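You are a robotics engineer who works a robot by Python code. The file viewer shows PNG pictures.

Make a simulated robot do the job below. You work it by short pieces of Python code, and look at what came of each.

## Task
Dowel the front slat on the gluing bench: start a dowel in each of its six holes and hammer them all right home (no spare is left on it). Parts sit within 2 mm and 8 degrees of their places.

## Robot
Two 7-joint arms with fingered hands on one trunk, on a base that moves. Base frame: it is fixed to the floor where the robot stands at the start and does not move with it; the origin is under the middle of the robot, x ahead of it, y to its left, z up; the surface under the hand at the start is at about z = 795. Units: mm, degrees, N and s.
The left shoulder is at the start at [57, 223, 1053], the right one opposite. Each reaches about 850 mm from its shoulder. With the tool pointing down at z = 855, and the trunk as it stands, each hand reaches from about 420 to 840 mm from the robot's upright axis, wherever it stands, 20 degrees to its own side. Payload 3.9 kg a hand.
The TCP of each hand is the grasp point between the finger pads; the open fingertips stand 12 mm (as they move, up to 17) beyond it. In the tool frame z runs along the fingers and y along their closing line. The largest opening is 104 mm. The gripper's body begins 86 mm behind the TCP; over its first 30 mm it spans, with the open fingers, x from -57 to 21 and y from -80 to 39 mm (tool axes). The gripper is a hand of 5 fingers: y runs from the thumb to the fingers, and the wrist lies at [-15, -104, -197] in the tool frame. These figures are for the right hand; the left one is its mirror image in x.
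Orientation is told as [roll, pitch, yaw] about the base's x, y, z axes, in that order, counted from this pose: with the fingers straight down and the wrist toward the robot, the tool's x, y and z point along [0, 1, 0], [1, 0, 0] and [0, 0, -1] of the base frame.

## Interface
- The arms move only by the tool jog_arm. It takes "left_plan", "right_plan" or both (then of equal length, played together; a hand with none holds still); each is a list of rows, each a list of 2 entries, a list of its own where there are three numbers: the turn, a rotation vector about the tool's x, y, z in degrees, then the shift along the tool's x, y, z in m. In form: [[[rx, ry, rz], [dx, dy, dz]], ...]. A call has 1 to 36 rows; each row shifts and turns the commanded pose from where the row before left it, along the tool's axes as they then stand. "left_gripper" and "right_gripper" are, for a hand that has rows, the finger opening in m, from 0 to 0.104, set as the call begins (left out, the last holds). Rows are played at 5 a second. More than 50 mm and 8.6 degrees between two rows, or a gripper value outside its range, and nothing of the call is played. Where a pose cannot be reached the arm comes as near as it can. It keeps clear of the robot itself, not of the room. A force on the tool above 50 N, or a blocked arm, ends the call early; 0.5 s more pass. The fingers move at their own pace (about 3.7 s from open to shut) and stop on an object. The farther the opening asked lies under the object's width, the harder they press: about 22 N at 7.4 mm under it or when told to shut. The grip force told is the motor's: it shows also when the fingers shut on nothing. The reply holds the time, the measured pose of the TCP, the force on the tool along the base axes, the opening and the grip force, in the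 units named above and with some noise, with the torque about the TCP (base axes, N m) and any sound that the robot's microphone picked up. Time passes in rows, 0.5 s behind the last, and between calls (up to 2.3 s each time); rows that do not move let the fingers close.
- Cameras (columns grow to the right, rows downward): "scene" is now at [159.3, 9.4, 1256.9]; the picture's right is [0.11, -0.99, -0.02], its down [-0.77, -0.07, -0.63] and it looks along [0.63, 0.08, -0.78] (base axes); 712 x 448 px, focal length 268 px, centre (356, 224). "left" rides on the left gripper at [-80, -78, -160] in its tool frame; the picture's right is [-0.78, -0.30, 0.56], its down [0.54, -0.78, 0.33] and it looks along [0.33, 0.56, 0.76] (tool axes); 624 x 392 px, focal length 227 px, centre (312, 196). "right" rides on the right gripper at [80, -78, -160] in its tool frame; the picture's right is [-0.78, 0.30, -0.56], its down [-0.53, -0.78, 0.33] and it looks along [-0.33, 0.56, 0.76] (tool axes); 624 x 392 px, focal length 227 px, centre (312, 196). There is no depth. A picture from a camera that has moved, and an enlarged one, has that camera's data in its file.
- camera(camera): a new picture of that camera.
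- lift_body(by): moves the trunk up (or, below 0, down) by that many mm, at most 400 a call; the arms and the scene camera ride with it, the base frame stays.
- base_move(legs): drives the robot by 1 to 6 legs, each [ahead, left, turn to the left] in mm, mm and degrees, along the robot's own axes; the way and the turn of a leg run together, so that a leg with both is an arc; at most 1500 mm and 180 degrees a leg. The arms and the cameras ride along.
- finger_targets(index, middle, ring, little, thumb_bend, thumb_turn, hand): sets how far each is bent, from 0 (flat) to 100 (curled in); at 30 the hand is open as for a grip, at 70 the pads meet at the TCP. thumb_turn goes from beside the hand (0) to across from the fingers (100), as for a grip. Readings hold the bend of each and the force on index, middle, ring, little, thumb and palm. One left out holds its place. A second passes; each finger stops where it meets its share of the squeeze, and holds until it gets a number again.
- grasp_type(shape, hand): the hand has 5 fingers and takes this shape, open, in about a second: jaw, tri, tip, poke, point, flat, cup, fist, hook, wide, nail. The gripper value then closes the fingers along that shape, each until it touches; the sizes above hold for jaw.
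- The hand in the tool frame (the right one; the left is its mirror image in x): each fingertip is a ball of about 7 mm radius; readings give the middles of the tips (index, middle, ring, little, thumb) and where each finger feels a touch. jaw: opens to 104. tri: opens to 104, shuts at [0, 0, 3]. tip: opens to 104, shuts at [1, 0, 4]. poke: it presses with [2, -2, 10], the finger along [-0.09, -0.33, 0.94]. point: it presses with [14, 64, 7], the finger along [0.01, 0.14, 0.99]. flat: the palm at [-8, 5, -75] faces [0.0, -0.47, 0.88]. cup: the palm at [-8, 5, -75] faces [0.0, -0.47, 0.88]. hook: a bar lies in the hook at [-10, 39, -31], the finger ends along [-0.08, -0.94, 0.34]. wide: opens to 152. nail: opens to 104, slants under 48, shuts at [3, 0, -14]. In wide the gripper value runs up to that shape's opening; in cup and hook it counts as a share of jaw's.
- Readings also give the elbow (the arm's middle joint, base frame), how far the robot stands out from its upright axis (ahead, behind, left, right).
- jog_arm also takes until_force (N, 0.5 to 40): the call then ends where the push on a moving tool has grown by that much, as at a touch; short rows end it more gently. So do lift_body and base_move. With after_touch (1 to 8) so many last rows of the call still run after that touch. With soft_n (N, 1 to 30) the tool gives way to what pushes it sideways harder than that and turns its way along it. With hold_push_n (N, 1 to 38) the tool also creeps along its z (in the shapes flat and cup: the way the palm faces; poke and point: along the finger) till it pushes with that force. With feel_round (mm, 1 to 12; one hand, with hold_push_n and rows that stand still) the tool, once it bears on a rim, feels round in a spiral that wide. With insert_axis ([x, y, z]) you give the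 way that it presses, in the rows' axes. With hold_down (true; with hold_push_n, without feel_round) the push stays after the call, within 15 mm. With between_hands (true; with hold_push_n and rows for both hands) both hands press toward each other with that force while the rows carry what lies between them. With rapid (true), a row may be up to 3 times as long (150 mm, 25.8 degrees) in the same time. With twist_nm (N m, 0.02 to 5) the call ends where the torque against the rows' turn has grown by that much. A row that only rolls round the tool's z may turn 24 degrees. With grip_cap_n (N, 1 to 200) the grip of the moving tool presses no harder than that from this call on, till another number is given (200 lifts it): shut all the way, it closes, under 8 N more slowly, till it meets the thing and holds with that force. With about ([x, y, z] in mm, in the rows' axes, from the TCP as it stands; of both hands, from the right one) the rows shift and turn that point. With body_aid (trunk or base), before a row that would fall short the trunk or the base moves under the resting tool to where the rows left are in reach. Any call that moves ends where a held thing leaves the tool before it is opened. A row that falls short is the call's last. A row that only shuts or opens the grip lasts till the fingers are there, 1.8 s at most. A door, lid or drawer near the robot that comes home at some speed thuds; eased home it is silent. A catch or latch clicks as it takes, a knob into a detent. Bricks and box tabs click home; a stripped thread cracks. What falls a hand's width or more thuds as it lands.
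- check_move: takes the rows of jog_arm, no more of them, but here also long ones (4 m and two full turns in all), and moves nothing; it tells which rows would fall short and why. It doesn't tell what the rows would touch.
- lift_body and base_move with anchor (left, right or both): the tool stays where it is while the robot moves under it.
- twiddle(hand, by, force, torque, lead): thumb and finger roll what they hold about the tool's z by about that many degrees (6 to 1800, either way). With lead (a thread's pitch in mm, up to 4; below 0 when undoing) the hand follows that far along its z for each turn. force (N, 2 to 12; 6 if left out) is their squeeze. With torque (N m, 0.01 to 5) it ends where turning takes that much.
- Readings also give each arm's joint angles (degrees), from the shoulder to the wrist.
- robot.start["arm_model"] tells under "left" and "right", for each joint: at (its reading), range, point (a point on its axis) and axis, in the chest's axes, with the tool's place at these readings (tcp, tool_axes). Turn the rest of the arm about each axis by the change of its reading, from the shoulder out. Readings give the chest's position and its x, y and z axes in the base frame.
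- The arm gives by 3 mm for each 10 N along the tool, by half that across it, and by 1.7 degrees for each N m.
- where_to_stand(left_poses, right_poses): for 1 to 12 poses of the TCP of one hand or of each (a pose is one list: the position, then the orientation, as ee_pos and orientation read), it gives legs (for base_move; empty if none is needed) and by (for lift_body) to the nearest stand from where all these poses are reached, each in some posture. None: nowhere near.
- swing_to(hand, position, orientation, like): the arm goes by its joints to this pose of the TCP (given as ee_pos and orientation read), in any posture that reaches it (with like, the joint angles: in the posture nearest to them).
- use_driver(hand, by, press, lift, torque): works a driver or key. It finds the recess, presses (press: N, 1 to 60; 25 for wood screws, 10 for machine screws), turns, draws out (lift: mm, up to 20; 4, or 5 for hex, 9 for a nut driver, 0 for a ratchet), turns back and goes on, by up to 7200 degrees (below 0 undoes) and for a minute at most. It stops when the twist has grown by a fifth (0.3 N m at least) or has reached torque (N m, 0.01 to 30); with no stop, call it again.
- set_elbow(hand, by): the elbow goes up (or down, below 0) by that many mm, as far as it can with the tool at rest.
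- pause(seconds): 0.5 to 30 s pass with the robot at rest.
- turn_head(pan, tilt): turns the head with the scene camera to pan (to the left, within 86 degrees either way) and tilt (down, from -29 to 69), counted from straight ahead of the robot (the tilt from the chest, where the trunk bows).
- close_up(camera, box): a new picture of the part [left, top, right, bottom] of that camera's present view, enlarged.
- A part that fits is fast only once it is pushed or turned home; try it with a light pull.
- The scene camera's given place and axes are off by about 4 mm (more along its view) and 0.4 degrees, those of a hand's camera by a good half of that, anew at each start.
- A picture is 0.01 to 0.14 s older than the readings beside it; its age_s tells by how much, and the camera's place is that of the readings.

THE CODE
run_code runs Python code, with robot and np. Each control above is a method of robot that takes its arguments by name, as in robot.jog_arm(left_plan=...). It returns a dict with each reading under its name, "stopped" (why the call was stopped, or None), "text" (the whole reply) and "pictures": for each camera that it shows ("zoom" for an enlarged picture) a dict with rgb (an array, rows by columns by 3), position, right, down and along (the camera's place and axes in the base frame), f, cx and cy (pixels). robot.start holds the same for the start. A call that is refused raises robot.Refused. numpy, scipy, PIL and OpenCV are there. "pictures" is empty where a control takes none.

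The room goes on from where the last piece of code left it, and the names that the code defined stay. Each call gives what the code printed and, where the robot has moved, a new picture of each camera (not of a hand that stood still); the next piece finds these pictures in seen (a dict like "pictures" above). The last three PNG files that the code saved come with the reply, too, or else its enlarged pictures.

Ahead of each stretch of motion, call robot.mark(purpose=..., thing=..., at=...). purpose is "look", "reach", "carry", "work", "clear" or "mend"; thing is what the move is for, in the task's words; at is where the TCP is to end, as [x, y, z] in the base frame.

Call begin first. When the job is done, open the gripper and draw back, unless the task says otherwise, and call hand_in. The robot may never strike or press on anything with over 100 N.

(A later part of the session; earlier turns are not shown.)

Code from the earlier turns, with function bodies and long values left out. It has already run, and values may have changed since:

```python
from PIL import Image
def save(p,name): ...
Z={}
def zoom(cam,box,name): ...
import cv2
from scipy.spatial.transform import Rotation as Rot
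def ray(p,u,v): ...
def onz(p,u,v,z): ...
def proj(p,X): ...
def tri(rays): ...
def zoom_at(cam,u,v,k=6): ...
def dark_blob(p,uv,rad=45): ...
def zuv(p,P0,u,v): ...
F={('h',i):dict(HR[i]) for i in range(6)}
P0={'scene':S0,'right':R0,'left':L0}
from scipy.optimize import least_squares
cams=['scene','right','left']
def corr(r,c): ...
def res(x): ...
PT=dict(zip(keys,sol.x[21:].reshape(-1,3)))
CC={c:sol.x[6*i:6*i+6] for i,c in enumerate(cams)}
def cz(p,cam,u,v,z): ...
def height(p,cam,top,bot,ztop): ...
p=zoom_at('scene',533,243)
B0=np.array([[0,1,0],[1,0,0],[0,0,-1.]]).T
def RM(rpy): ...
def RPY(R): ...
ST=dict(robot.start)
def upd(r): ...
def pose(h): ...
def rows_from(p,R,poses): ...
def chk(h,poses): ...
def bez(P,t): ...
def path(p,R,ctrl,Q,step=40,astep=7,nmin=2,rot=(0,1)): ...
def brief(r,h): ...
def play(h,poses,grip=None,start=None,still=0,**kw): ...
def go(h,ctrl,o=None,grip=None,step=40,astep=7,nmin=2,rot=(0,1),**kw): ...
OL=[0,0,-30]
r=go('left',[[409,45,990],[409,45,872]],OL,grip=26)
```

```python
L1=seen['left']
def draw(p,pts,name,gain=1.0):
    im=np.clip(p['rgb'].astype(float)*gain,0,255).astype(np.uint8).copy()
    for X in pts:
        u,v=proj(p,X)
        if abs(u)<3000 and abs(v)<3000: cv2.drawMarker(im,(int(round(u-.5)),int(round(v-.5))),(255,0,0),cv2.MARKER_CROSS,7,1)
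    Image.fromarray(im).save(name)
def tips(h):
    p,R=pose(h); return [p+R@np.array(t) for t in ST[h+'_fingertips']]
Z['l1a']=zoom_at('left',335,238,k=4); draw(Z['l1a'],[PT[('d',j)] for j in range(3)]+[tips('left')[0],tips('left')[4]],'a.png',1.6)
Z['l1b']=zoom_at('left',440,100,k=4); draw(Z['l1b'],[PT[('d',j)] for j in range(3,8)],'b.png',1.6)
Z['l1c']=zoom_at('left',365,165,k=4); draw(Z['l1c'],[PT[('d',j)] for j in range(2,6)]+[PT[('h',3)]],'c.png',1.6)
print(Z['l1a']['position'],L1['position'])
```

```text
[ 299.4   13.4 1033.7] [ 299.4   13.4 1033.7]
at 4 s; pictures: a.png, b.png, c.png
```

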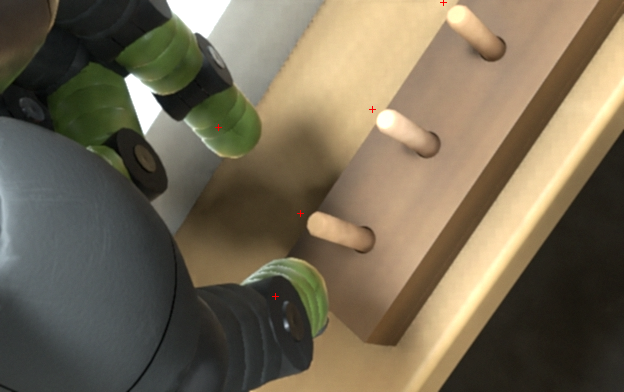

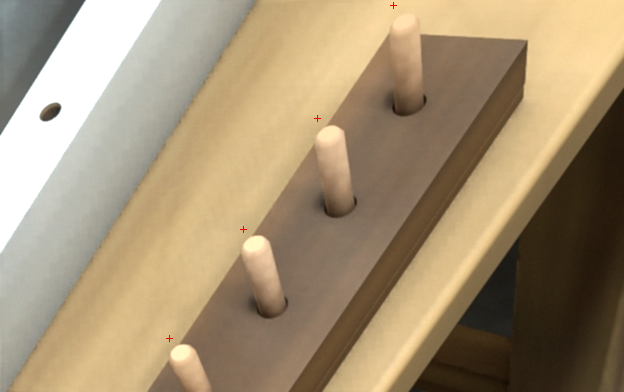

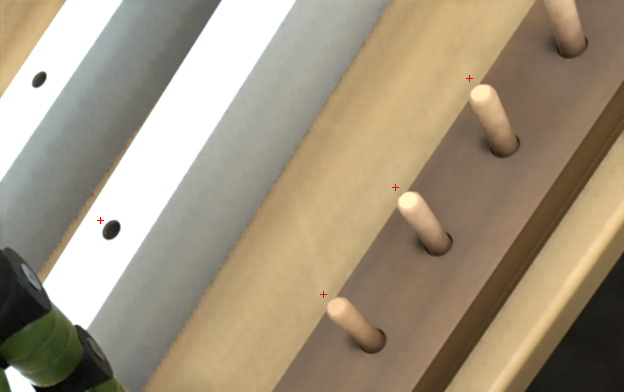

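```python
def Rc(p): return np.array([p['right'],p['down'],p['along']]).T
OBS=[]
for k in F:
    for c,r in F[k].items(): OBS.append((k,c,c+'0',Rc(P0[c]),r[0],r[1]))
def add(k,cam,vid,p,u,v):
    o,d=ray(p,u,v); OBS.append((k,cam,vid,Rc(p),o,d))
for j,uv in {0:(316,222),1:(386.5,120),2:(457,15.5)}.items(): add(('d',j),'left','l1',Z['l1a'],*uv)
for j,uv in {4:(182.5,353),5:(256,243.5),6:(330,133),7:(405,20.5)}.items(): add(('d',j),'left','l1',Z['l1b'],*uv)
add(('d',3),'left','l1',Z['l1c'],409,200.5)
add(('h',3),'left','l1',Z['l1c'],*dark_blob(Z['l1c'],np.array([111,229]),rad=18)[1])
add(('g',1),'left','l1',Z['l1c'],*dark_blob(Z['l1c'],np.array([39,79]),rad=14)[1])
add(('h',4),'left','l1',Z['l1b'],*dark_blob(Z['l1b'],np.array([50,112]),rad=18)[1])
add(('c',2),'left','l1',Z['l1a'],364,342)
def bundle():
    global PT,CAL,VERR
    keys=sorted({o[0] for o in OBS}); vids=sorted({o[2] for o in OBS}); nv=len(vids)
    ki=np.array([keys.index(o[0]) for o in OBS]); ci=np.array([cams.index(o[1]) for o in OBS]); vi=np.array([vids.index(o[2]) for o in OBS])
    RR=np.array([o[3] for o in OBS]); OO=np.array([o[4] for o in OBS]); DD=np.array([o[5] for o in OBS])
    zi=np.array([{'h':0,'g':0,'d':1,'c':2}[k[0]] for k in keys])
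    sig=np.array([[3,3,4,.3,.3,.3],[1.6,1.6,2.2,.17,.17,.17],[1.6,1.6,2.2,.17,.17,.17]])
    def res(x):
        C=x[:18].reshape(3,6); zs=x[18:21]; V=x[21:21+6*nv].reshape(-1,6); P=x[21+6*nv:].reshape(-1,3)
        E=C[ci]+V[vi]; o=OO+np.einsum('nij,nj->ni',RR,E[:,:3]); w=np.radians(np.einsum('nij,nj->ni',RR,E[:,3:])); d=DD+np.cross(w,DD)
        q=P[ki]-o; e=np.cross(q,d)/(0.1+0.0004*np.linalg.norm(q,axis=1))[:,None]
        return np.r_[(C/sig).ravel(),(V/np.array([.2,.2,.2,.05,.05,.05])).ravel(),e.ravel(),(P[:,2]-zs[zi])/.15]
    x0=np.r_[np.zeros(18),838,843,817,np.zeros(6*nv),np.ravel([PT[k] for k in keys])]
    s=least_squares(res,x0); x=s.x
    CAL=dict(zip(cams,x[:18].reshape(3,6))); VERR=dict(zip(vids,x[21:21+6*nv].reshape(-1,6))); PT=dict(zip(keys,x[21+6*nv:].reshape(-1,3)))
    sd=np.sqrt(np.diag(np.linalg.inv(s.jac.T@s.jac)))
    print('cost',s.cost,'n',len(OBS),'z',x[18:21],sd[18:21]); print(CAL); print(sd[:18].reshape(3,6))
def calp(p,cam):
    q=dict(p); R=Rc(p); c=CAL[cam]; q['position']=np.array(p['position'])+R@c[:3]; M=Rot.from_rotvec(np.radians(R@c[3:])).as_matrix()@R
    q['right'],q['down'],q['along']=M.T; return q
bundle()
for k in PT:
    if k[0] in 'dh': print(k,PT[k])
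print(np.linalg.norm(PT[('d',0)]-PT[('d',7)])/7)
draw(calp(Z['l1a'],'left'),[PT[('d',j)] for j in range(3)]+[tips('left')[0],tips('left')[4]],'a.png',1.6)
```

```text
cost 12.814143111968502 n 60 z [836.13 841.18 815.07] [1.59 1.57 1.65]
{'scene': array([-5.2 ,  2.29,  3.3 , -0.18, -0.04, -0.02]), 'right': array([ 0.14,  0.34,  1.99,  0.01,  0.13, -0.  ]), 'left': array([-2.36, -0.62, -0.28, -0.08,  0.02,  0.15])}
[[1.16 1.18 1.35 0.1  0.11 0.1 ]
 [1.2  1.11 1.42 0.12 0.13 0.11]
 [1.08 1.04 1.3  0.1  0.11 0.09]]
('d', 0) [408.26  45.62 841.14]
('d', 1) [406.6   15.76 841.18]
('d', 2) [405.3  -14.1  841.18]
('d', 3) [404.   -44.13 841.19]
('d', 4) [402.52 -74.09 841.19]
('d', 5) [ 401.26 -103.94  841.2 ]
('d', 6) [ 400.13 -133.91  841.17]
('d', 7) [ 398.86 -163.81  841.22]
('h', 0) [491.21 373.71 836.14]
('h', 1) [489.01 249.73 836.13]
('h', 2) [486.76 122.83 836.13]
('h', 3) [484.49  -5.89 836.16]
('h', 4) [ 482.14 -136.76  836.09]
('h', 5) [ 479.85 -265.82  836.11]
29.94866077367505
at 4 s; pictures: a.png
```

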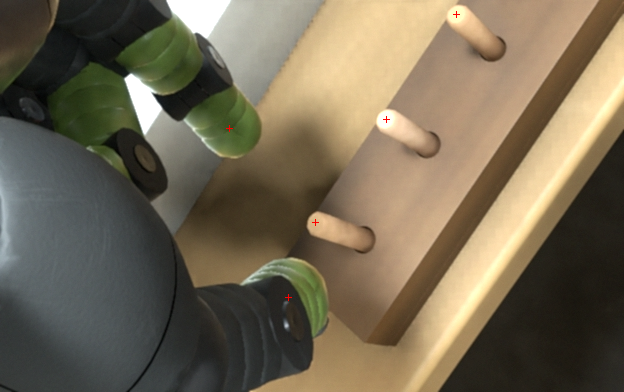

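```python
g=PT[('d',0)].copy(); g[2]=836; g-=RM(OL)@np.array([0,-.5,0])
r=go('left',[g+[0,0,20],g],OL,step=15)
print(g,r['left_fingertips'])
p=zoom_at('left',322,238,k=5); draw(calp(p,'left'),[PT[('d',j)] for j in range(3)]+[tips('left')[0],tips('left')[4]],'a.png',1.7); Z['l2']=p
p=zoom_at('right',30,320,k=3); draw(calp(p,'right'),[PT[('d',j)] for j in range(8)],'b.png',1)
```

```text
t 5.6 stopped None pos [410.5, 43.7, 835.5] ori [-0.3, -0.1, -30.4] F [-0.5, 0.5, 0.9] M [0.01, -0.03, 0.0] w 25.9 gf 0.1 ff [0.0, 0.0, 0.0, 0.1, 0.0, 0.0]
    left joints allow a turn about the tool's z of : [230.0, -100.0]
[408.69  45.37 836.  ] [[0.4, 19.7, 4.2], [8.8, -4.0, -47.3], [25.0, -7.2, -54.5], [36.4, -7.8, -61.9], [-0.1, -21.2, 2.3]]
at 6 s; pictures: scene, left, a.png, b.png
```

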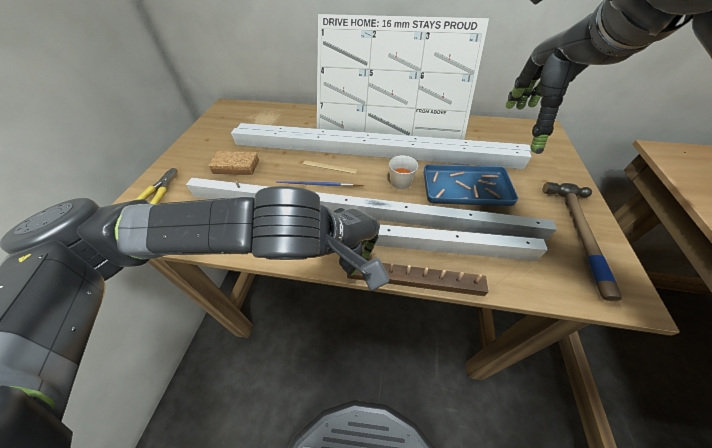

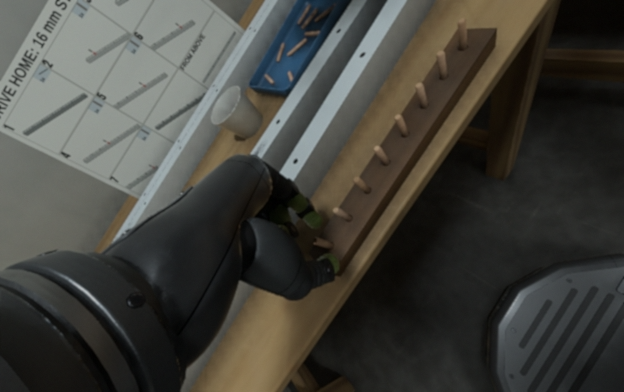

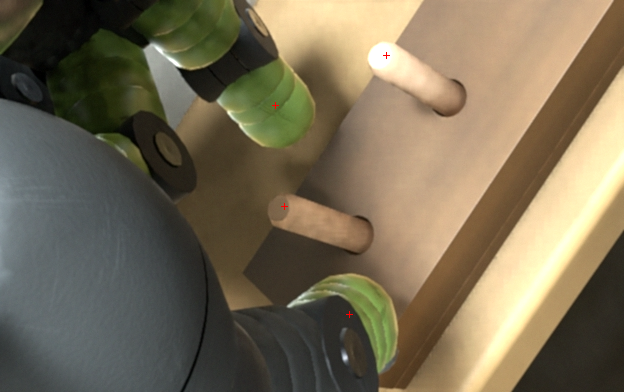

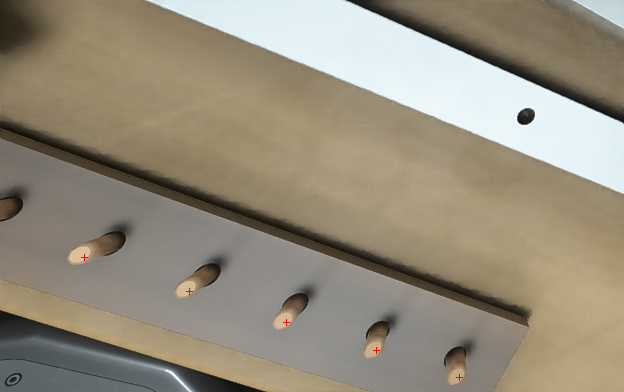

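```python
p,R=pose('left'); q=calp(Z['l2'],'left')
X=onz(q,278,208,841.2); print(X,R.T@(X-p))
X=onz(q,382,56,841.2); print(X)
for i in range(4):
    r=robot.camera(camera='left'); print(r['pictures']['left']['position'],r['pictures']['left']['along'], [k for k in r][:6])
```

```text
[409.12  46.52 841.2 ] [ 1.7  -2.61 -5.71]
[407.28  16.22 841.2 ]
[302.9  15.  996.1] [ 0.65  0.   -0.76] ['stopped', 'text', 'taken', 'pictures']
[302.9  15.  996.1] [ 0.65  0.   -0.76] ['stopped', 'text', 'taken', 'pictures']
[302.9  15.  996.1] [ 0.65  0.   -0.76] ['stopped', 'text', 'taken', 'pictures']
[302.9  15.  996.1] [ 0.65  0.   -0.76] ['stopped', 'text', 'taken', 'pictures']
at 6 s; pictures: none, as the robot has not moved
```

```python
p,R=pose('left')
r=play('left',[(p+R@np.array([1.8,-2.0,0]),R)],grip=0,still=5,grip_cap_n=16)
print(r['left_fingertips'],r['left_bend'])
p=zoom_at('left',322,238,k=6); draw(calp(p,'left'),[tips('left')[0],tips('left')[4]],'a.png',1.7); Z['l3']=p
```

```text
t 7.3 stopped None pos [411.0, 47.7, 835.6] ori [-0.3, -0.1, -30.4] F [0.2, 0.7, -0.3] M [-0.01, -0.01, 0.01] w 0.7 gf 16.7 ff [0.0, 0.0, 0.0, 0.0, 0.0, 0.1]
    left_mean force : [0.33, -0.25, 0.14]
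    right_mean force : [-0.04, -0.13, -0.06]
    left joints allow a turn about the tool's z of : [230.0, -100.0]
[[-2.3, -0.1, 3.2], [10.0, -4.4, -52.2], [24.6, -7.5, -59.3], [36.5, -7.7, -65.0], [1.9, -5.1, 0.5]] [71.0, 96.0, 98.0, 99.0, 68.0, 100.0]
at 7 s; pictures: scene, left, a.png
```

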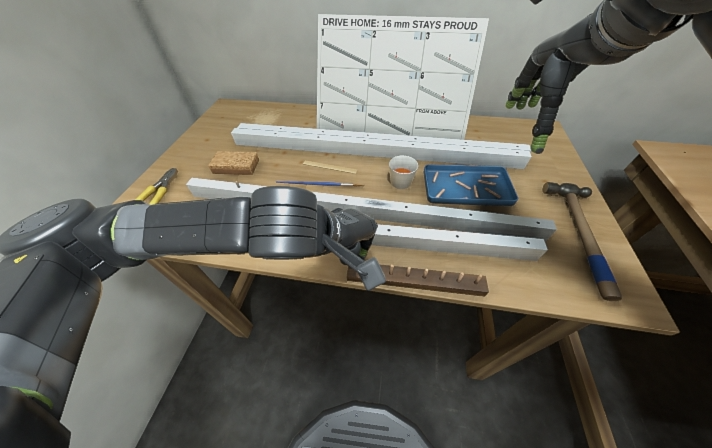

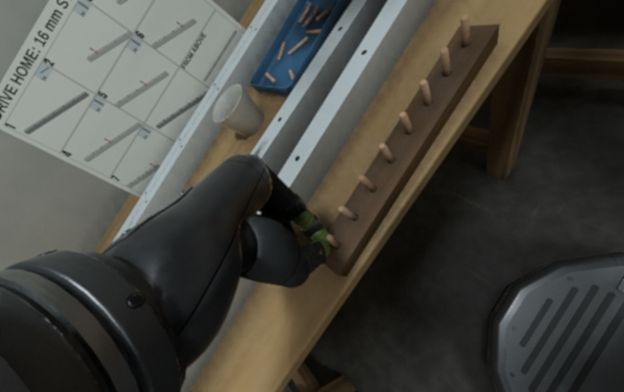

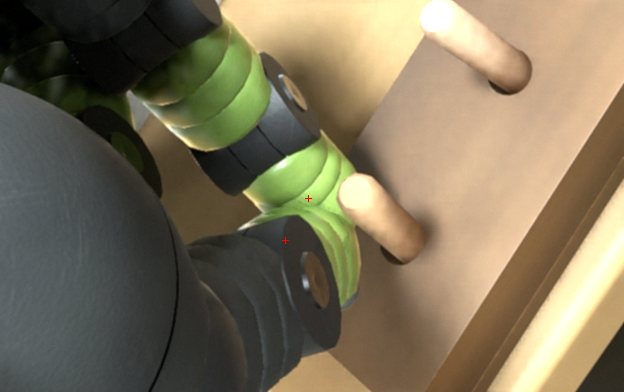

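```python
p,R=pose('left'); q=calp(Z['l3'],'left')
for n,uv,z in [('top0',(357,192),841.2),('hole0',(404,243),815.1),('top1',(436,16),841.2),('hole1',(510,72),815.1)]:
    X=onz(q,*uv,z); print(n,X,R.T@(X-p))
q=calp(Z['l2'],'left')
for n,uv,z in [('hole0',(358,235),815.1),('hole1',(449,98),815.1)]:
    X=onz(q,*uv,z); print('before',n,X)
p=zoom_at('scene',385,272); draw(calp(p,'scene'),[PT[('d',j)] for j in range(8)]+[PT[('c',j)] for j in range(3)],'a.png',1.7)
p=zoom_at('left',350,225,k=3); draw(calp(p,'left'),[PT[('d',j)] for j in range(8)]+[PT[('c',j)] for j in range(3)],'b.png',1.4)
```

```text
top0 [398.2   39.62 841.2 ] [-13.47  -6.94  -5.54]
hole0 [402.54  45.15 815.1 ] [-6.37 -6.05 20.52]
top1 [401.98  14.32 841.2 ] [-33.39   9.13  -5.41]
hole1 [402.36  15.25 815.1 ] [-32.25   8.93  20.68]
before hole0 [408.65  46.35 815.1 ]
before hole1 [407.4   16.44 815.1 ]
at 8 s; pictures: a.png, b.png
```

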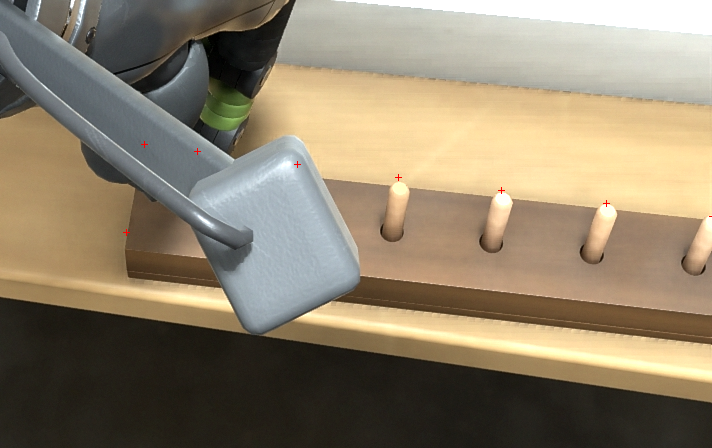

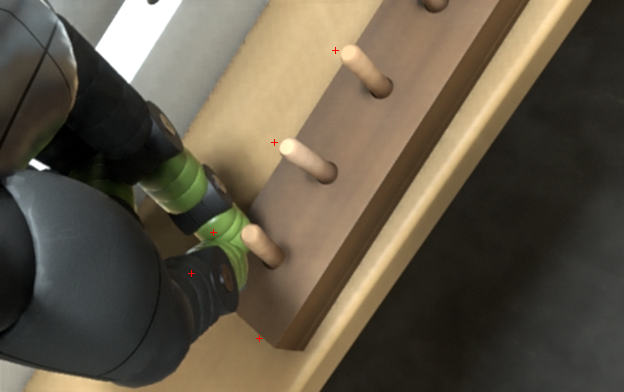

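```python
CMD={h:pose(h) for h in ('left','right')}
def play(h,poses,grip=None,still=0,quiet=False,**kw):
    p,R=CMD[h]; rows=rows_from(p,R,poses)+[[[0,0,0],[0,0,0]]]*still
    a={h+'_plan':rows}
    if grip is not None: a[h+'_gripper']=grip/1000
    r=upd(robot.jog_arm(**a,**kw))
    if poses: CMD[h]=(np.array(poses[-1][0],float),poses[-1][1])
    if not quiet: brief(r,h); print('   err',pose(h)[0]-CMD[h][0])
    if r.get('stopped') or 'hold_push_n' in kw or 'soft_n' in kw: CMD[h]=pose(h); print('   cmd reset')
    return r
def go(h,ctrl,o=None,grip=None,step=40,astep=7,nmin=2,rot=(0,1),**kw):
    p,R=CMD[h]; Q=R if o is None else (RM(o) if np.shape(o)==(3,) else o)
    return play(h,path(p,R,ctrl,Q,step,astep,nmin,rot),grip,**kw)
def brief(r,h):
    print('t',r.get('time_s'),'stopped',r.get('stopped'),'pos',r[h+'_ee_pos'],'ori',r[h+'_orientation'],'F',r[h+'_ft_force'],'M',r[h+'_moment'],'w',r[h+'_gripper_width'],'gf',r[h+'_finger_force'],'ff',r.get(h+'_finger forces'))
    o='right' if h=='left' else 'left'
    for k in r:
        if k not in robot.start and 'joints allow' not in k and not k.startswith(o): print('   ',k,':',r[k])
robot.mark(purpose='mend',thing='dowel',at=[403,45,836])
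r=play('left',[],grip=26,still=4)
print(r['left_fingertips'],r['left_bend'])
p=zoom_at('left',322,238,k=5); draw(calp(p,'left'),[tips('left')[0],tips('left')[4]],'a.png',1.7); Z['l4']=p
```

```text
t 9.4 stopped None pos [411.0, 47.7, 835.6] ori [-0.3, -0.1, -30.4] F [0.1, 0.7, 0.4] M [-0.02, -0.01, -0.01] w 26.8 gf 0.1 ff [0.0, 0.0, 0.0, 0.1, 0.0, 0.0]
    left_mean force : [-0.05, -0.24, -0.16]
   err [0. 0. 0.]
[[-0.3, 22.0, 4.6], [7.9, -3.6, -46.9], [24.1, -8.3, -55.0], [36.4, -9.0, -61.9], [0.7, -21.0, 3.4]] [58.0, 93.0, 95.0, 96.0, 58.0, 100.0]
at 9 s; pictures: scene, left, a.png
```

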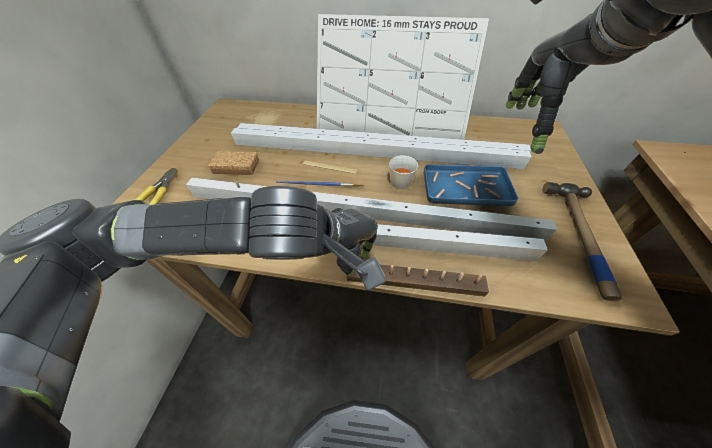

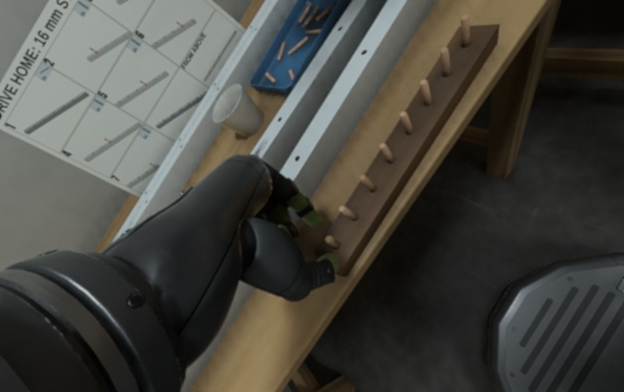

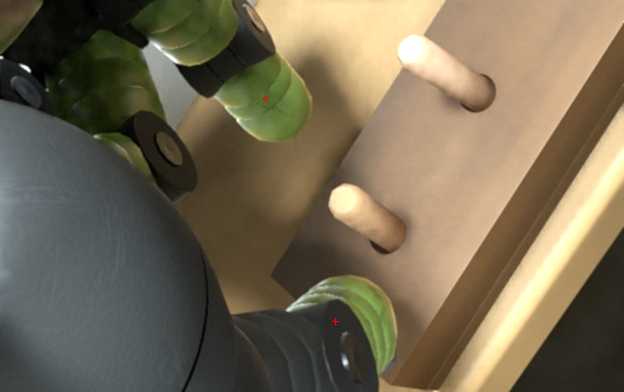

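```python
p,R=pose('left'); q=calp(Z['l4'],'left')
for n,uv,z in [('top0',(344.5,199),841.0),('hole0',(387,234),815.0),('top1',(413,50),841.0),('hole1',(477,93),815.0)]:
    X=onz(q,*uv,z); print(n,X,R.T@(X-p))
p=zoom_at('left',335,236,k=6); im=Image.fromarray(np.clip(p['rgb']*1.5,0,255).astype(np.uint8)).crop((212,130,412,290)).resize((800,640),Image.BICUBIC); im.save('a.png'); Z['l5']=p
```

```text
top0 [398.38  40.86 841.  ] [-12.32  -7.42  -5.35]
hole0 [402.88  45.11 815.  ] [-6.24 -5.72 20.62]
top1 [401.97  15.01 841.  ] [-32.8    8.76  -5.21]
hole1 [402.27  15.25 815.  ] [-32.29   8.85  20.78]
at 9 s; pictures: a.png
```

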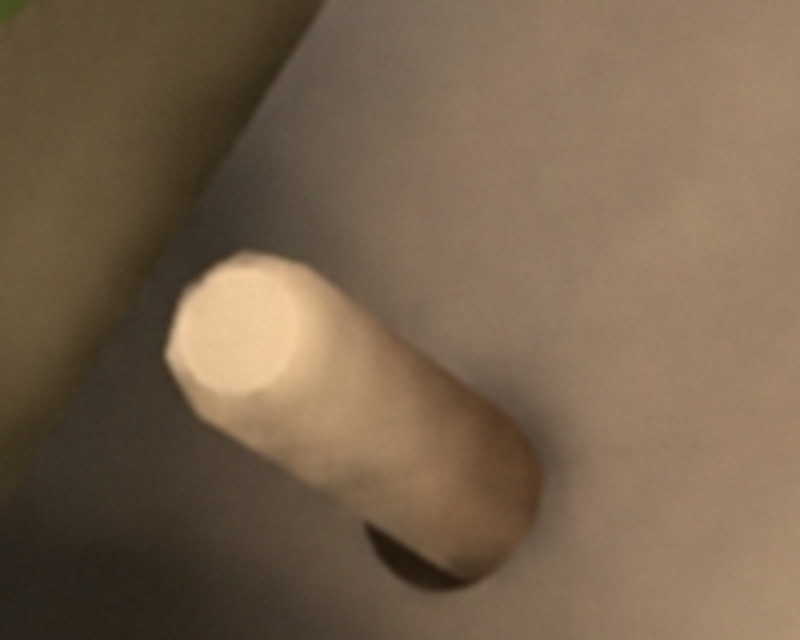

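```python
def align(a,b):
    a=a/np.linalg.norm(a);b=b/np.linalg.norm(b);c=np.cross(a,b);s=np.linalg.norm(c)
    return np.eye(3) if s<1e-9 else Rot.from_rotvec(c/s*np.arctan2(s,a@b)).as_matrix()
UP=np.array([0,0,1.])
q=calp(Z['l5'],'left'); top=onz(q,212+240/4,130+329/4,840.4); hc=np.array([403.3,45.2,808.])
a=(top-hc)/np.linalg.norm(top-hc); print(top,a,np.degrees(np.arccos(a[2])))
Q=align(UP,a)@RM(OL); g=top-8.5*a-Q@np.array([0,-.3,3.5]); print(g,RPY(Q))
t=chk('left',[(g,Q)]); print(t)
if t.startswith('every'):
    r=go('left',[g],Q,grip=16,astep=5,still=2)
    print(r['left_fingertips'])
    p=zoom_at('left',318,238,k=6); pp,R=pose('left'); draw(calp(p,'left'),[tips('left')[0],tips('left')[4],pp+R@[0,0,-5],pp+R@[0,0,3.5],pp+R@[0,0,20]],'a.png',1.7); Z['l6']=p
```

```text
[398.81  41.1  840.4 ] [-0.14 -0.12  0.98] 10.622574701308606
[399.75  41.57 835.5 ] [ 10.14  -3.19 -30.28]
every row is in reach
left fingertips at the last pose, as now bent (base frame): [[417.0, 31.0, 832.0], [392.0, 44.0, 882.0], [395.0, 59.0, 893.0], [399.0, 69.0, 902.0], [381.0, 52.0, 831.0]]
t 10.5 stopped None pos [398.7, 41.2, 834.0] ori [10.1, -3.2, -30.1] F [-1.2, -0.5, 0.4] M [-0.03, -0.01, -0.05] w 16.9 gf 0.0 ff [0.1, 0.1, 0.1, 0.0, 0.1, 0.0]
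    left_mean force : [0.33, 0.33, 0.1]
   err [-1.05 -0.37 -1.5 ]
[[-0.2, 15.6, 3.1], [8.4, -2.3, -47.0], [24.1, -8.3, -55.0], [37.1, -8.4, -62.6], [-0.1, -15.6, 3.8]]
at 11 s; pictures: scene, left, a.png
```

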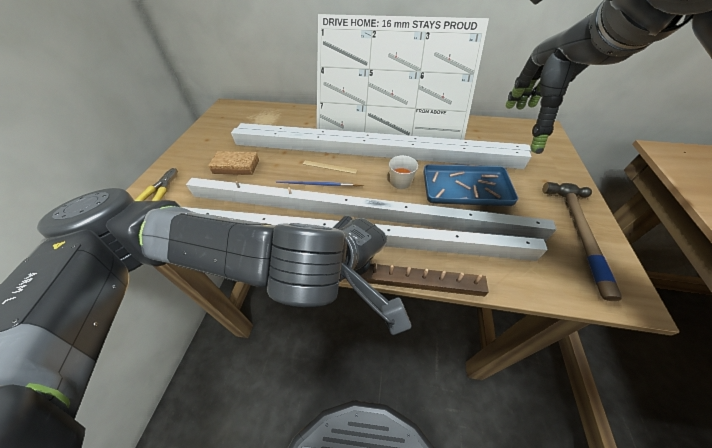

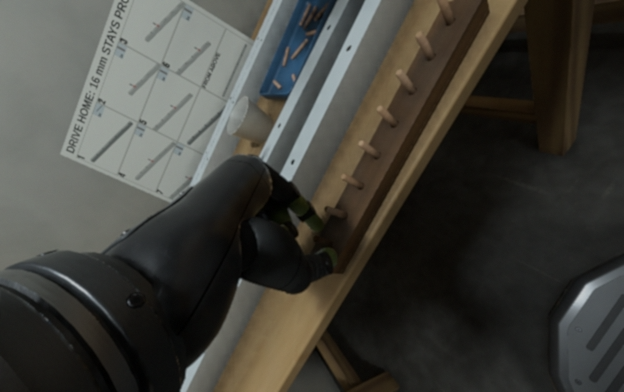

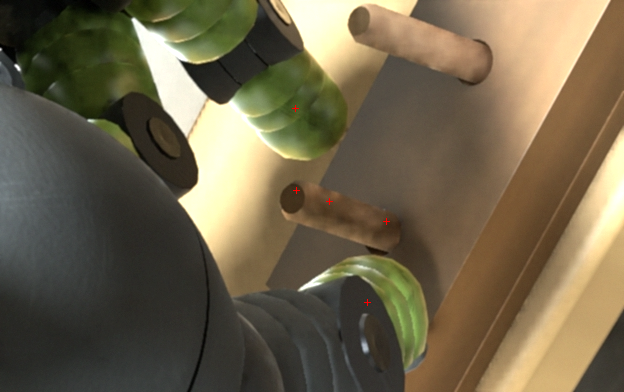

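```python
p,R=pose('left'); q=calp(Z['l6'],'left')
for n,uv,z in [('top0',(292,198),840.4),('top1',(359,21),841.0),('hole1',(475,62),815)]:
    X=onz(q,*uv,z); print(n,X,R.T@(X-p))
print(tri([ray(q,292,198),ray(calp(Z['l4'],'left'),344.5,199)]),tri([ray(q,359,21),ray(calp(Z['l4'],'left'),413,50)]))
Z['l7']=zoom_at('left',405,75,k=4); draw(Z['l7'],[],'a.png',1.7)
Z['s7']=zoom_at('scene',445,275,k=6); draw(Z['s7'],[],'b.png',1.2)
Z['r7']=zoom_at('right',90,350,k=3); draw(Z['r7'],[],'c.png',1)
```

```text
top0 [396.84  41.36 840.4 ] [ 0.35 -1.33 -6.52]
top1 [400.19  15.57 841.  ] [-20.    14.51  -9.86]
hole1 [400.    15.46 815.  ] [-24.75  12.95  15.66]
(array([399.99,  41.89, 837.57]), [0.6881499256493352, 0.6881499256493848]) (array([403.05,  15.5 , 838.56]), [0.6587233936687178, 0.6587233936687602])
at 11 s; pictures: a.png, b.png, c.png
```

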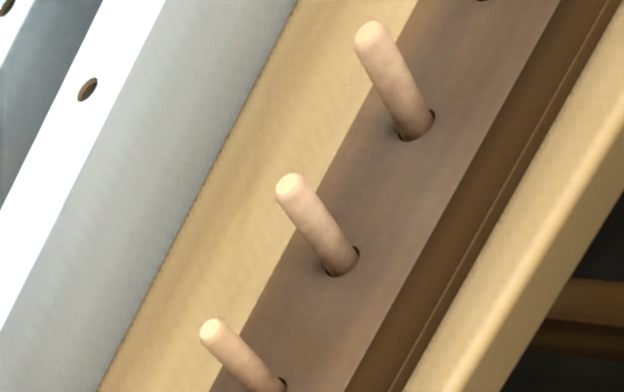

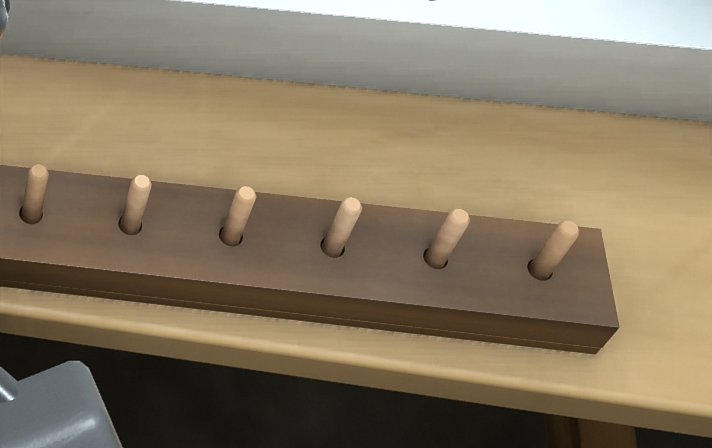

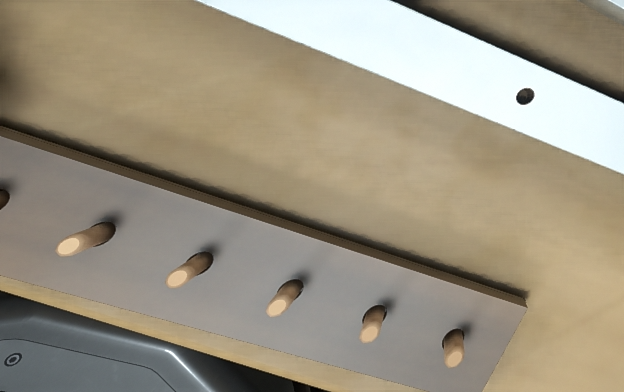

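```python
q7=calp(Z['l7'],'left')
for z in (839,840,841,842):
    A=onz(q,359,21,z); Bs=[onz(q7,*uv,z) for uv in [(210,329),(289,184),(370,35)]]; T=onz(q,292,198,z-.6)
    print(z,[round(float(np.linalg.norm(b-A)),2) for b in Bs],A,R.T@(T-p))
qs=calp(Z['s7'],'scene')
for uv in [(38.5,170.5),(142,181),(246.5,192),(352,203.5),(459.5,215),(569,226.5)]: print(onz(qs,*uv,841))
```

```text
839 [90.3, 120.33, 149.85] [402.11  15.92 839.  ] [ 1.54 -0.2  -4.21]
840 [89.64, 119.45, 148.74] [401.15  15.75 840.  ] [ 0.94 -0.77 -5.37]
841 [88.98, 118.56, 147.64] [400.19  15.57 841.  ] [ 0.35 -1.33 -6.52]
842 [88.31, 117.68, 146.54] [399.23  15.4  842.  ] [-0.24 -1.9  -7.68]
[401.58 -14.34 841.  ]
[401.09 -44.29 841.  ]
[400.48 -74.15 841.  ]
[ 399.73 -103.91  841.  ]
[ 399.06 -133.85  841.  ]
[ 398.45 -163.97  841.  ]
at 11 s; pictures: none, as the robot has not moved
```

```python
p,R=CMD['left']
r=play('left',[(p+R@np.array([1.1,-0.4,0]),R)],grip=0,still=5,grip_cap_n=5)
print(r['left_fingertips'],r['left_bend'])
def look(h,name='a.png',u=None,v=None,k=6,gain=1.7):
    p=zoom_at(h,u or (322 if h=='left' else 302),v or 240,k=k); pp,R=pose(h); draw(calp(p,h),[tips(h)[0],tips(h)[4],pp+R@[0,0,-5],pp+R@[0,0,3.5],pp+R@[0,0,20],pp+R@[0,0,35]],name,gain); return p
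Z['l8']=look('left')
```

```text
t 12.2 stopped None pos [399.6, 41.6, 835.6] ori [10.1, -3.2, -30.2] F [0.1, -0.3, 0.1] M [-0.01, -0.02, 0.01] w 0.0 gf 4.9 ff [0.1, 0.0, 0.0, 0.1, 0.0, 0.0]
    left_mean force : [-0.31, -0.09, -0.4]
   err [-0.35 -1.11 -0.07]
[[-1.5, 7.0, 4.4], [7.9, -2.6, -52.5], [24.1, -7.5, -59.8], [35.6, -6.9, -66.7], [-0.5, -5.6, 3.4]] [67.0, 97.0, 98.0, 100.0, 70.0, 100.0]
at 12 s; pictures: scene, left, a.png
```

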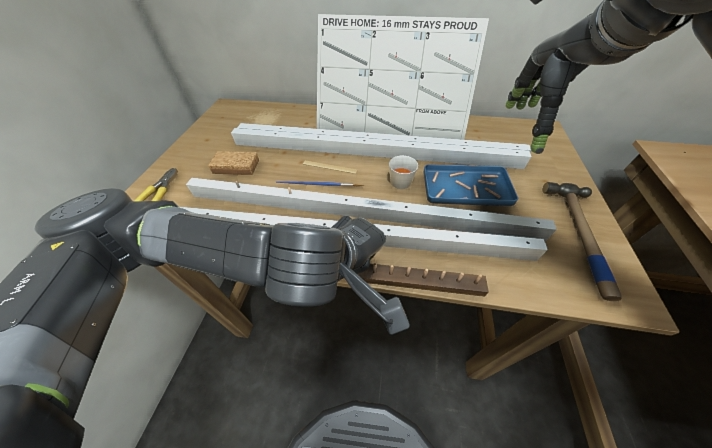

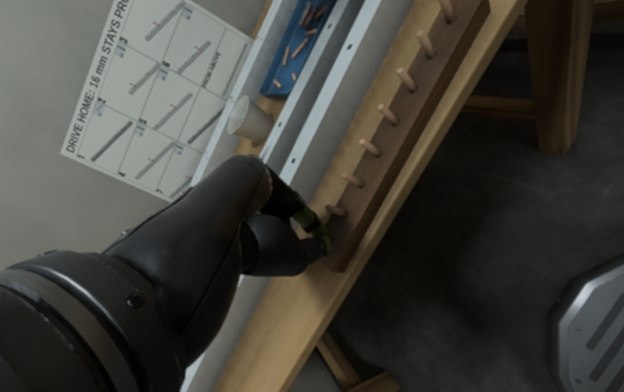

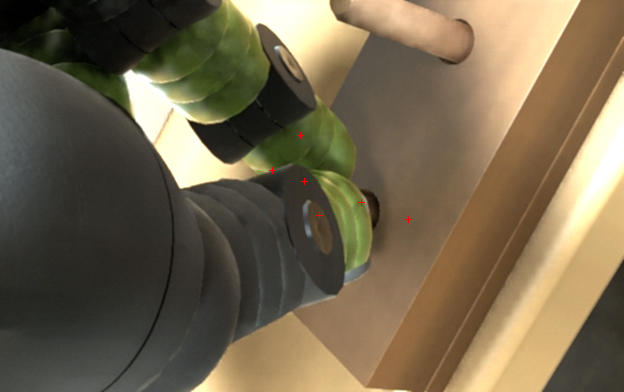

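```python
print(r['text'])
p=zoom_at('left',325,240,k=6); Image.fromarray((255*(p['rgb']/255.)**.5).astype(np.uint8)).crop((212,110,432,290)).resize((880,720),Image.BICUBIC).save('a.png')
p=zoom_at('scene',340,275,k=4); draw(p,[],'b.png',1.2)
p=robot.camera(camera='right')['pictures']['right']; draw(p,[],'c.png',1)
```

```text
time_s: 12.2
left_ee_pos: [399.6, 41.6, 835.6]
left_orientation: [10.1, -3.2, -30.2]
left_ft_force: [0.1, -0.3, 0.1]
left_mean force: [-0.31, -0.09, -0.4]
left_moment: [-0.01, -0.02, 0.01]
left_gripper_width: 0.0
left_finger_force: 4.9
left_shape: tip
left_bend: [67.0, 97.0, 98.0, 100.0, 70.0, 100.0]
left_finger forces: [0.1, 0.0, 0.0, 0.1, 0.0, 0.0]
left_fingertips: [[-1.5, 7.0, 4.4], [7.9, -2.6, -52.5], [24.1, -7.5, -59.8], [35.6, -6.9, -66.7], [-0.5, -5.6, 3.4]]
left_joint angles: [82.4, 31.6, -80.1, 136.6, 39.2, -94.9, 63.5]
left_elbow: [335.3, 376.4, 973.5]
right_ee_pos: [545.4, -186.6, 1038.2]
right_orientation: [-0.1, 0.2, -0.1]
right_ft_force: [0.6, -1.0, -1.0]
right_mean force: [0.01, 0.1, 0.03]
right_moment: [-0.02, -0.01, 0.0]
right_gripper_width: 103.6
right_finger_force: 0.0
right_shape: jaw
right_bend: [30.0, 30.0, 30.0, 30.0, 30.0, 97.0]
right_finger forces: [0.1, 0.0, 0.0, 0.0, 0.0, 0.0]
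right_fingertips: [[5.6, 58.2, 4.0], [-11.2, 59.1, 4.4], [-27.7, 58.8, 0.0], [-43.3, 56.7, -18.5], [0.1, -58.8, 1.0]]
right_joint angles: [99.2, 39.7, -54.7, 102.7, -115.7, 104.2, -129.0]
right_elbow: [319.3, -421.3, 1065.0]
left joints allow a turn about the tool's z of: [240.0, -90.0]
trunk travel left (down, up): [-177.0, 214.0]
robot x, y, heading: [-1.2, 1.8, 0.0]
stands out: [622.0, 422.0, 444.0, 499.0]
chest position: [19.1, 0.5, 1059.5]
chest axes: [[0.9864, 0.0001, -0.1643], [0.0, 1.0, 0.0005], [0.1643, -0.0005, 0.9864]]
head pan, tilt: [6.4, 41.4]
at 12 s; pictures: a.png, b.png, c.png
```

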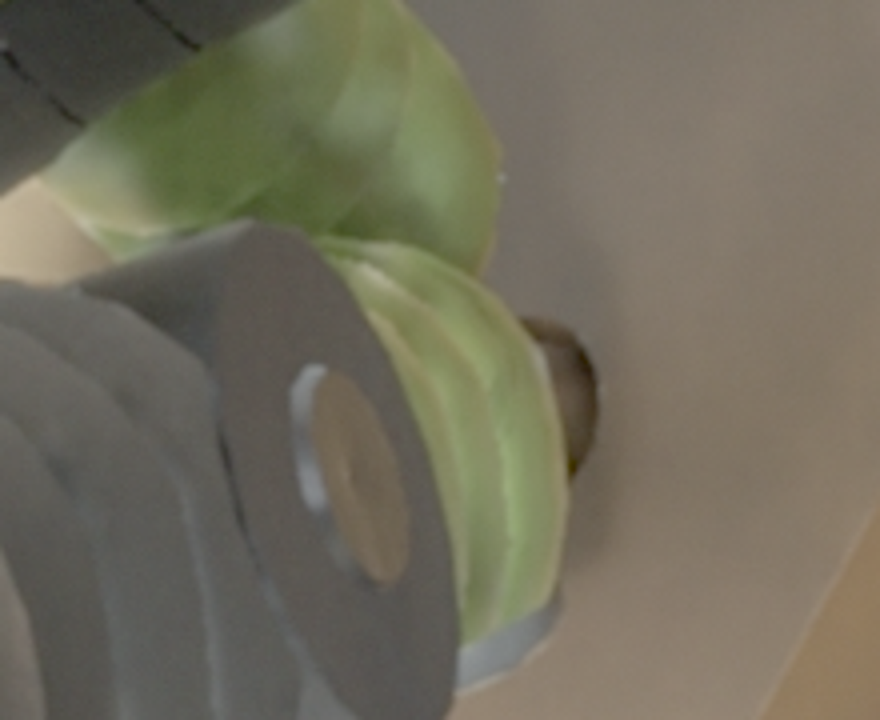

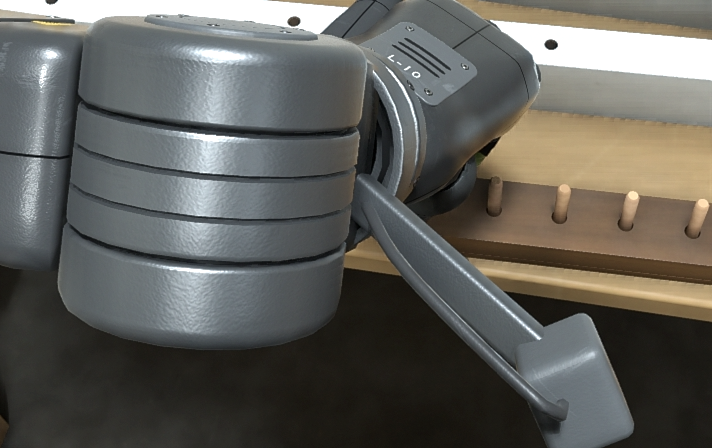

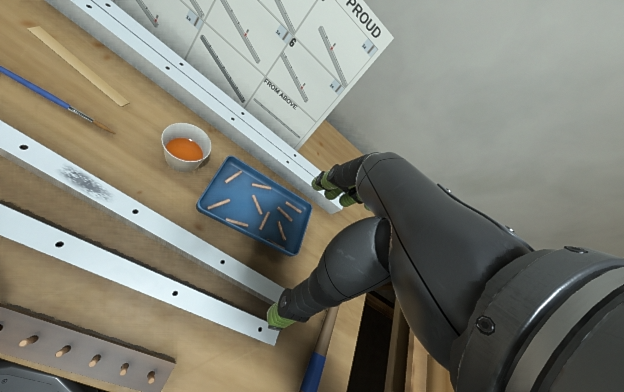

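```python
robot.mark(purpose='mend',thing='dowel',at=[400,45,868])
p,R=CMD['left']
ps=[(p,R)]*2+path(p,R,[p+[0,0,20],[400,45,868]],RM(OL),step=15,astep=5)
r=play('left',ps,grip=30)
r=upd(robot.grasp_type(shape='tri',hand='left')); print(r['left_fingertips'],r['left_bend'])
Z['l9']=look('left',u=335,v=230,k=4)
```

```text
t 14.6 stopped None pos [397.6, 44.7, 866.0] ori [0.1, -0.1, -29.9] F [0.1, -0.5, -0.6] M [0.02, 0.01, -0.01] w 30.4 gf 0.0 ff [0.0, 0.0, 0.1, 0.1, 0.0, 0.0]
   err [-2.4 -0.3 -2. ]
[[-7.8, 58.7, 3.0], [9.9, 51.8, 4.8], [24.2, -6.7, -55.4], [35.6, -9.8, -61.8], [0.3, -59.7, 2.1]] [30.0, 36.0, 95.0, 96.0, 33.0, 98.0]
at 16 s; pictures: scene, left, a.png
```

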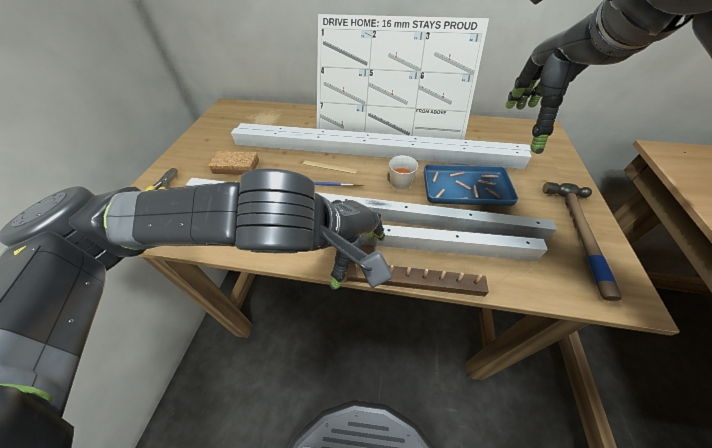

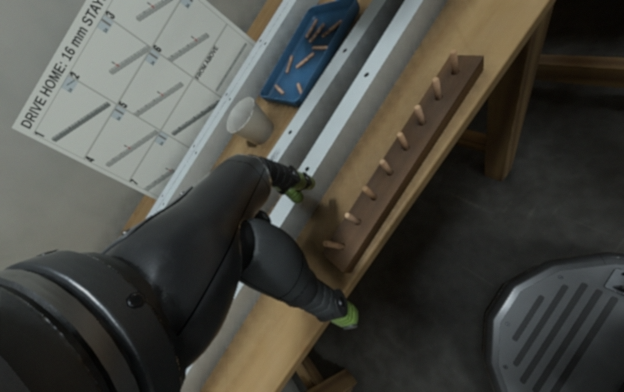

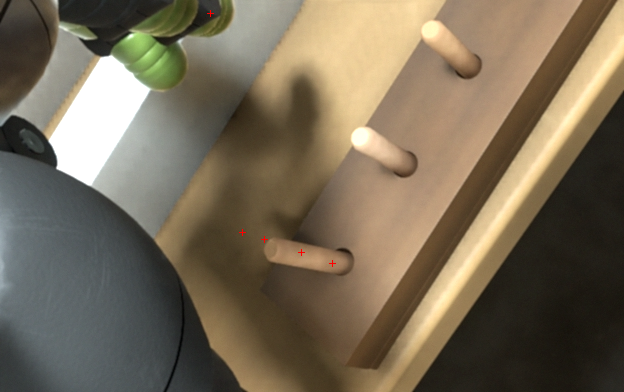

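```python
p,R=pose('left'); q=calp(Z['l9'],'left')
Z['l10']=zoom_at('left',430,95,k=4); draw(Z['l10'],[],'a.png',1.4)
for n,uv,z in [('top0',(271,249),840.6),('hole0',(340,262),815),('top1',(360,137),841.0),('hole1',(404,163.5),815),('top2',(431,31),841.0),('hole2',(468,66),815)]:
    X=onz(q,*uv,z); print(n,X,R.T@(X-p))
print(p,CMD['left'][0])
```

```text
top0 [408.18  49.77 840.6 ] [ 9.42  6.88 25.32]
hole0 [404.24  46.05 815.  ] [ 4.18  5.32 50.91]
top1 [403.3   15.66 841.  ] [-22.58  19.65  24.86]
hole1 [403.49  15.68 815.  ] [-22.52  19.8   50.86]
top2 [402.02 -14.2  841.  ] [-49.11  33.43  24.81]
hole2 [402.59 -14.21 815.  ] [-48.88  33.93  50.81]
[397.5  45.  865.9] [400.  45. 868.]
at 16 s; pictures: a.png
```

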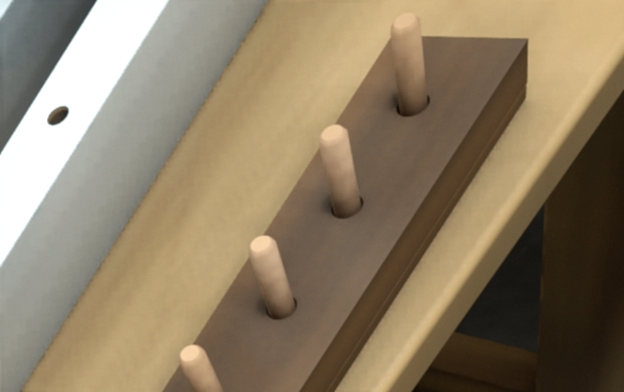

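```python
top=np.array([407.7,49.5,840.5]); hc=np.array([403.8,45.4,808.]); a=(top-hc)/np.linalg.norm(top-hc)
Q=align(UP,a)@RM(OL); g=top-8.5*a-Q@np.array([0.3,1.5,3.5]); print(g,RPY(Q))
robot.mark(purpose='reach',thing='dowel',at=[float(x) for x in g])
r=go('left',[g+30*a,g+20*a,g+[0.7,0.3,0]],Q,grip=17,nmin=13,still=1)
print(r['left_fingertips'],r['left_bend'])
Z['l11']=look('left',u=322,v=234); Z['l12']=zoom_at('left',440,110,k=4); draw(Z['l12'],[],'b.png',1.4)
```

```text
[405.67  49.38 835.68] [ -9.61   2.31 -30.19]
t 18.4 stopped None pos [403.6, 49.8, 836.2] ori [-9.4, 2.5, -30.1] F [-0.6, 0.4, 0.7] M [0.02, 0.0, -0.02] w 17.7 gf 0.1 ff [0.1, 0.1, 0.0, 0.1, 0.0, 0.1]
   err [-2.77  0.12  0.52]
[[-8.1, 14.7, 4.0], [9.3, 14.7, 4.2], [24.2, -6.7, -55.4], [36.1, -7.6, -61.5], [-0.2, -16.3, 2.5]] [64.0, 64.0, 95.0, 96.0, 63.0, 100.0]
at 18 s; pictures: scene, left, a.png, b.png
```

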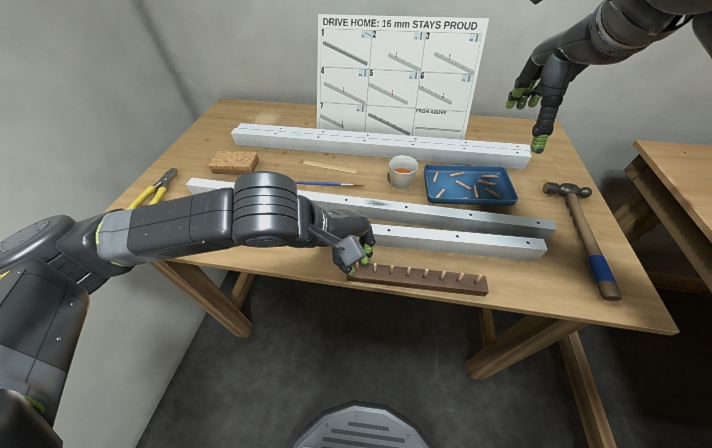

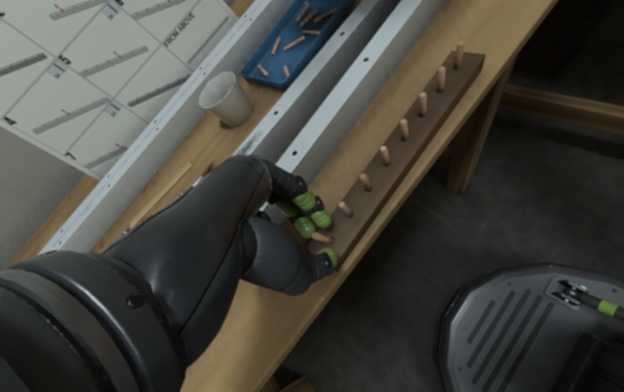

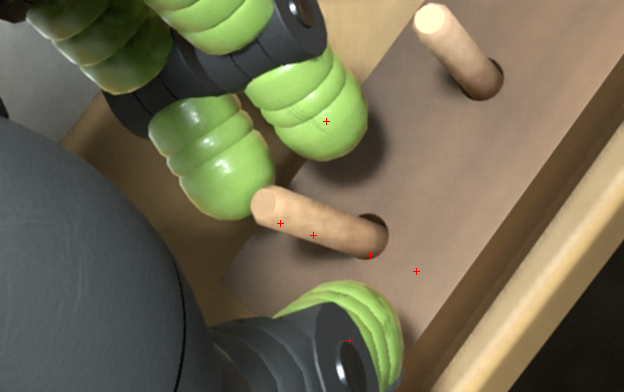

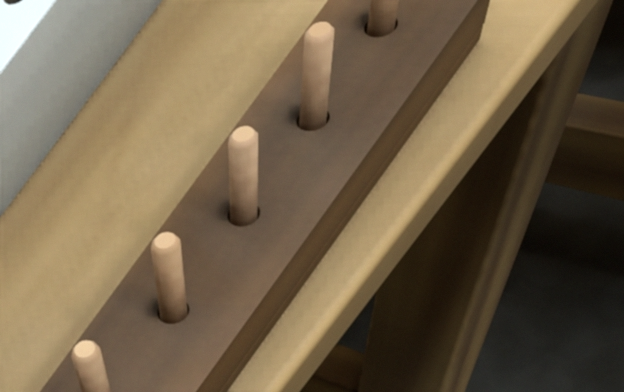

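```python
p,R=pose('left'); q=calp(Z['l11'],'left'); q7=calp(Z['l12'],'left')
for z in (839,840,841,842):
    A=onz(q,429.5,19,z); Bs=[onz(q7,*uv,z) for uv in [(86.5,350),(166,241),(243,134),(319,29)]]; T=onz(q,264,205,z-.5)
    print(z,[round(float(np.linalg.norm(b-A)),2) for b in Bs],A,R.T@(T-p))
Z['s11']=zoom_at('scene',365,262); draw(calp(Z['s11'],'scene'),[p+R@[0,0,-5],p+R@[0,0,20]]+tips('left')[:2],'a.png',1.3)
```

```text
839 [60.7, 90.98, 121.31, 151.79] [404.67  15.08 839.  ] [ 2.54  4.85 -2.97]
840 [60.35, 90.45, 120.61, 150.91] [404.18  15.22 840.  ] [ 2.07  4.38 -3.88]
841 [60.0, 89.93, 119.91, 150.03] [403.68  15.37 841.  ] [ 1.6   3.92 -4.8 ]
842 [59.65, 89.4, 119.2, 149.15] [403.18  15.51 842.  ] [ 1.13  3.45 -5.72]
at 18 s; pictures: a.png
```

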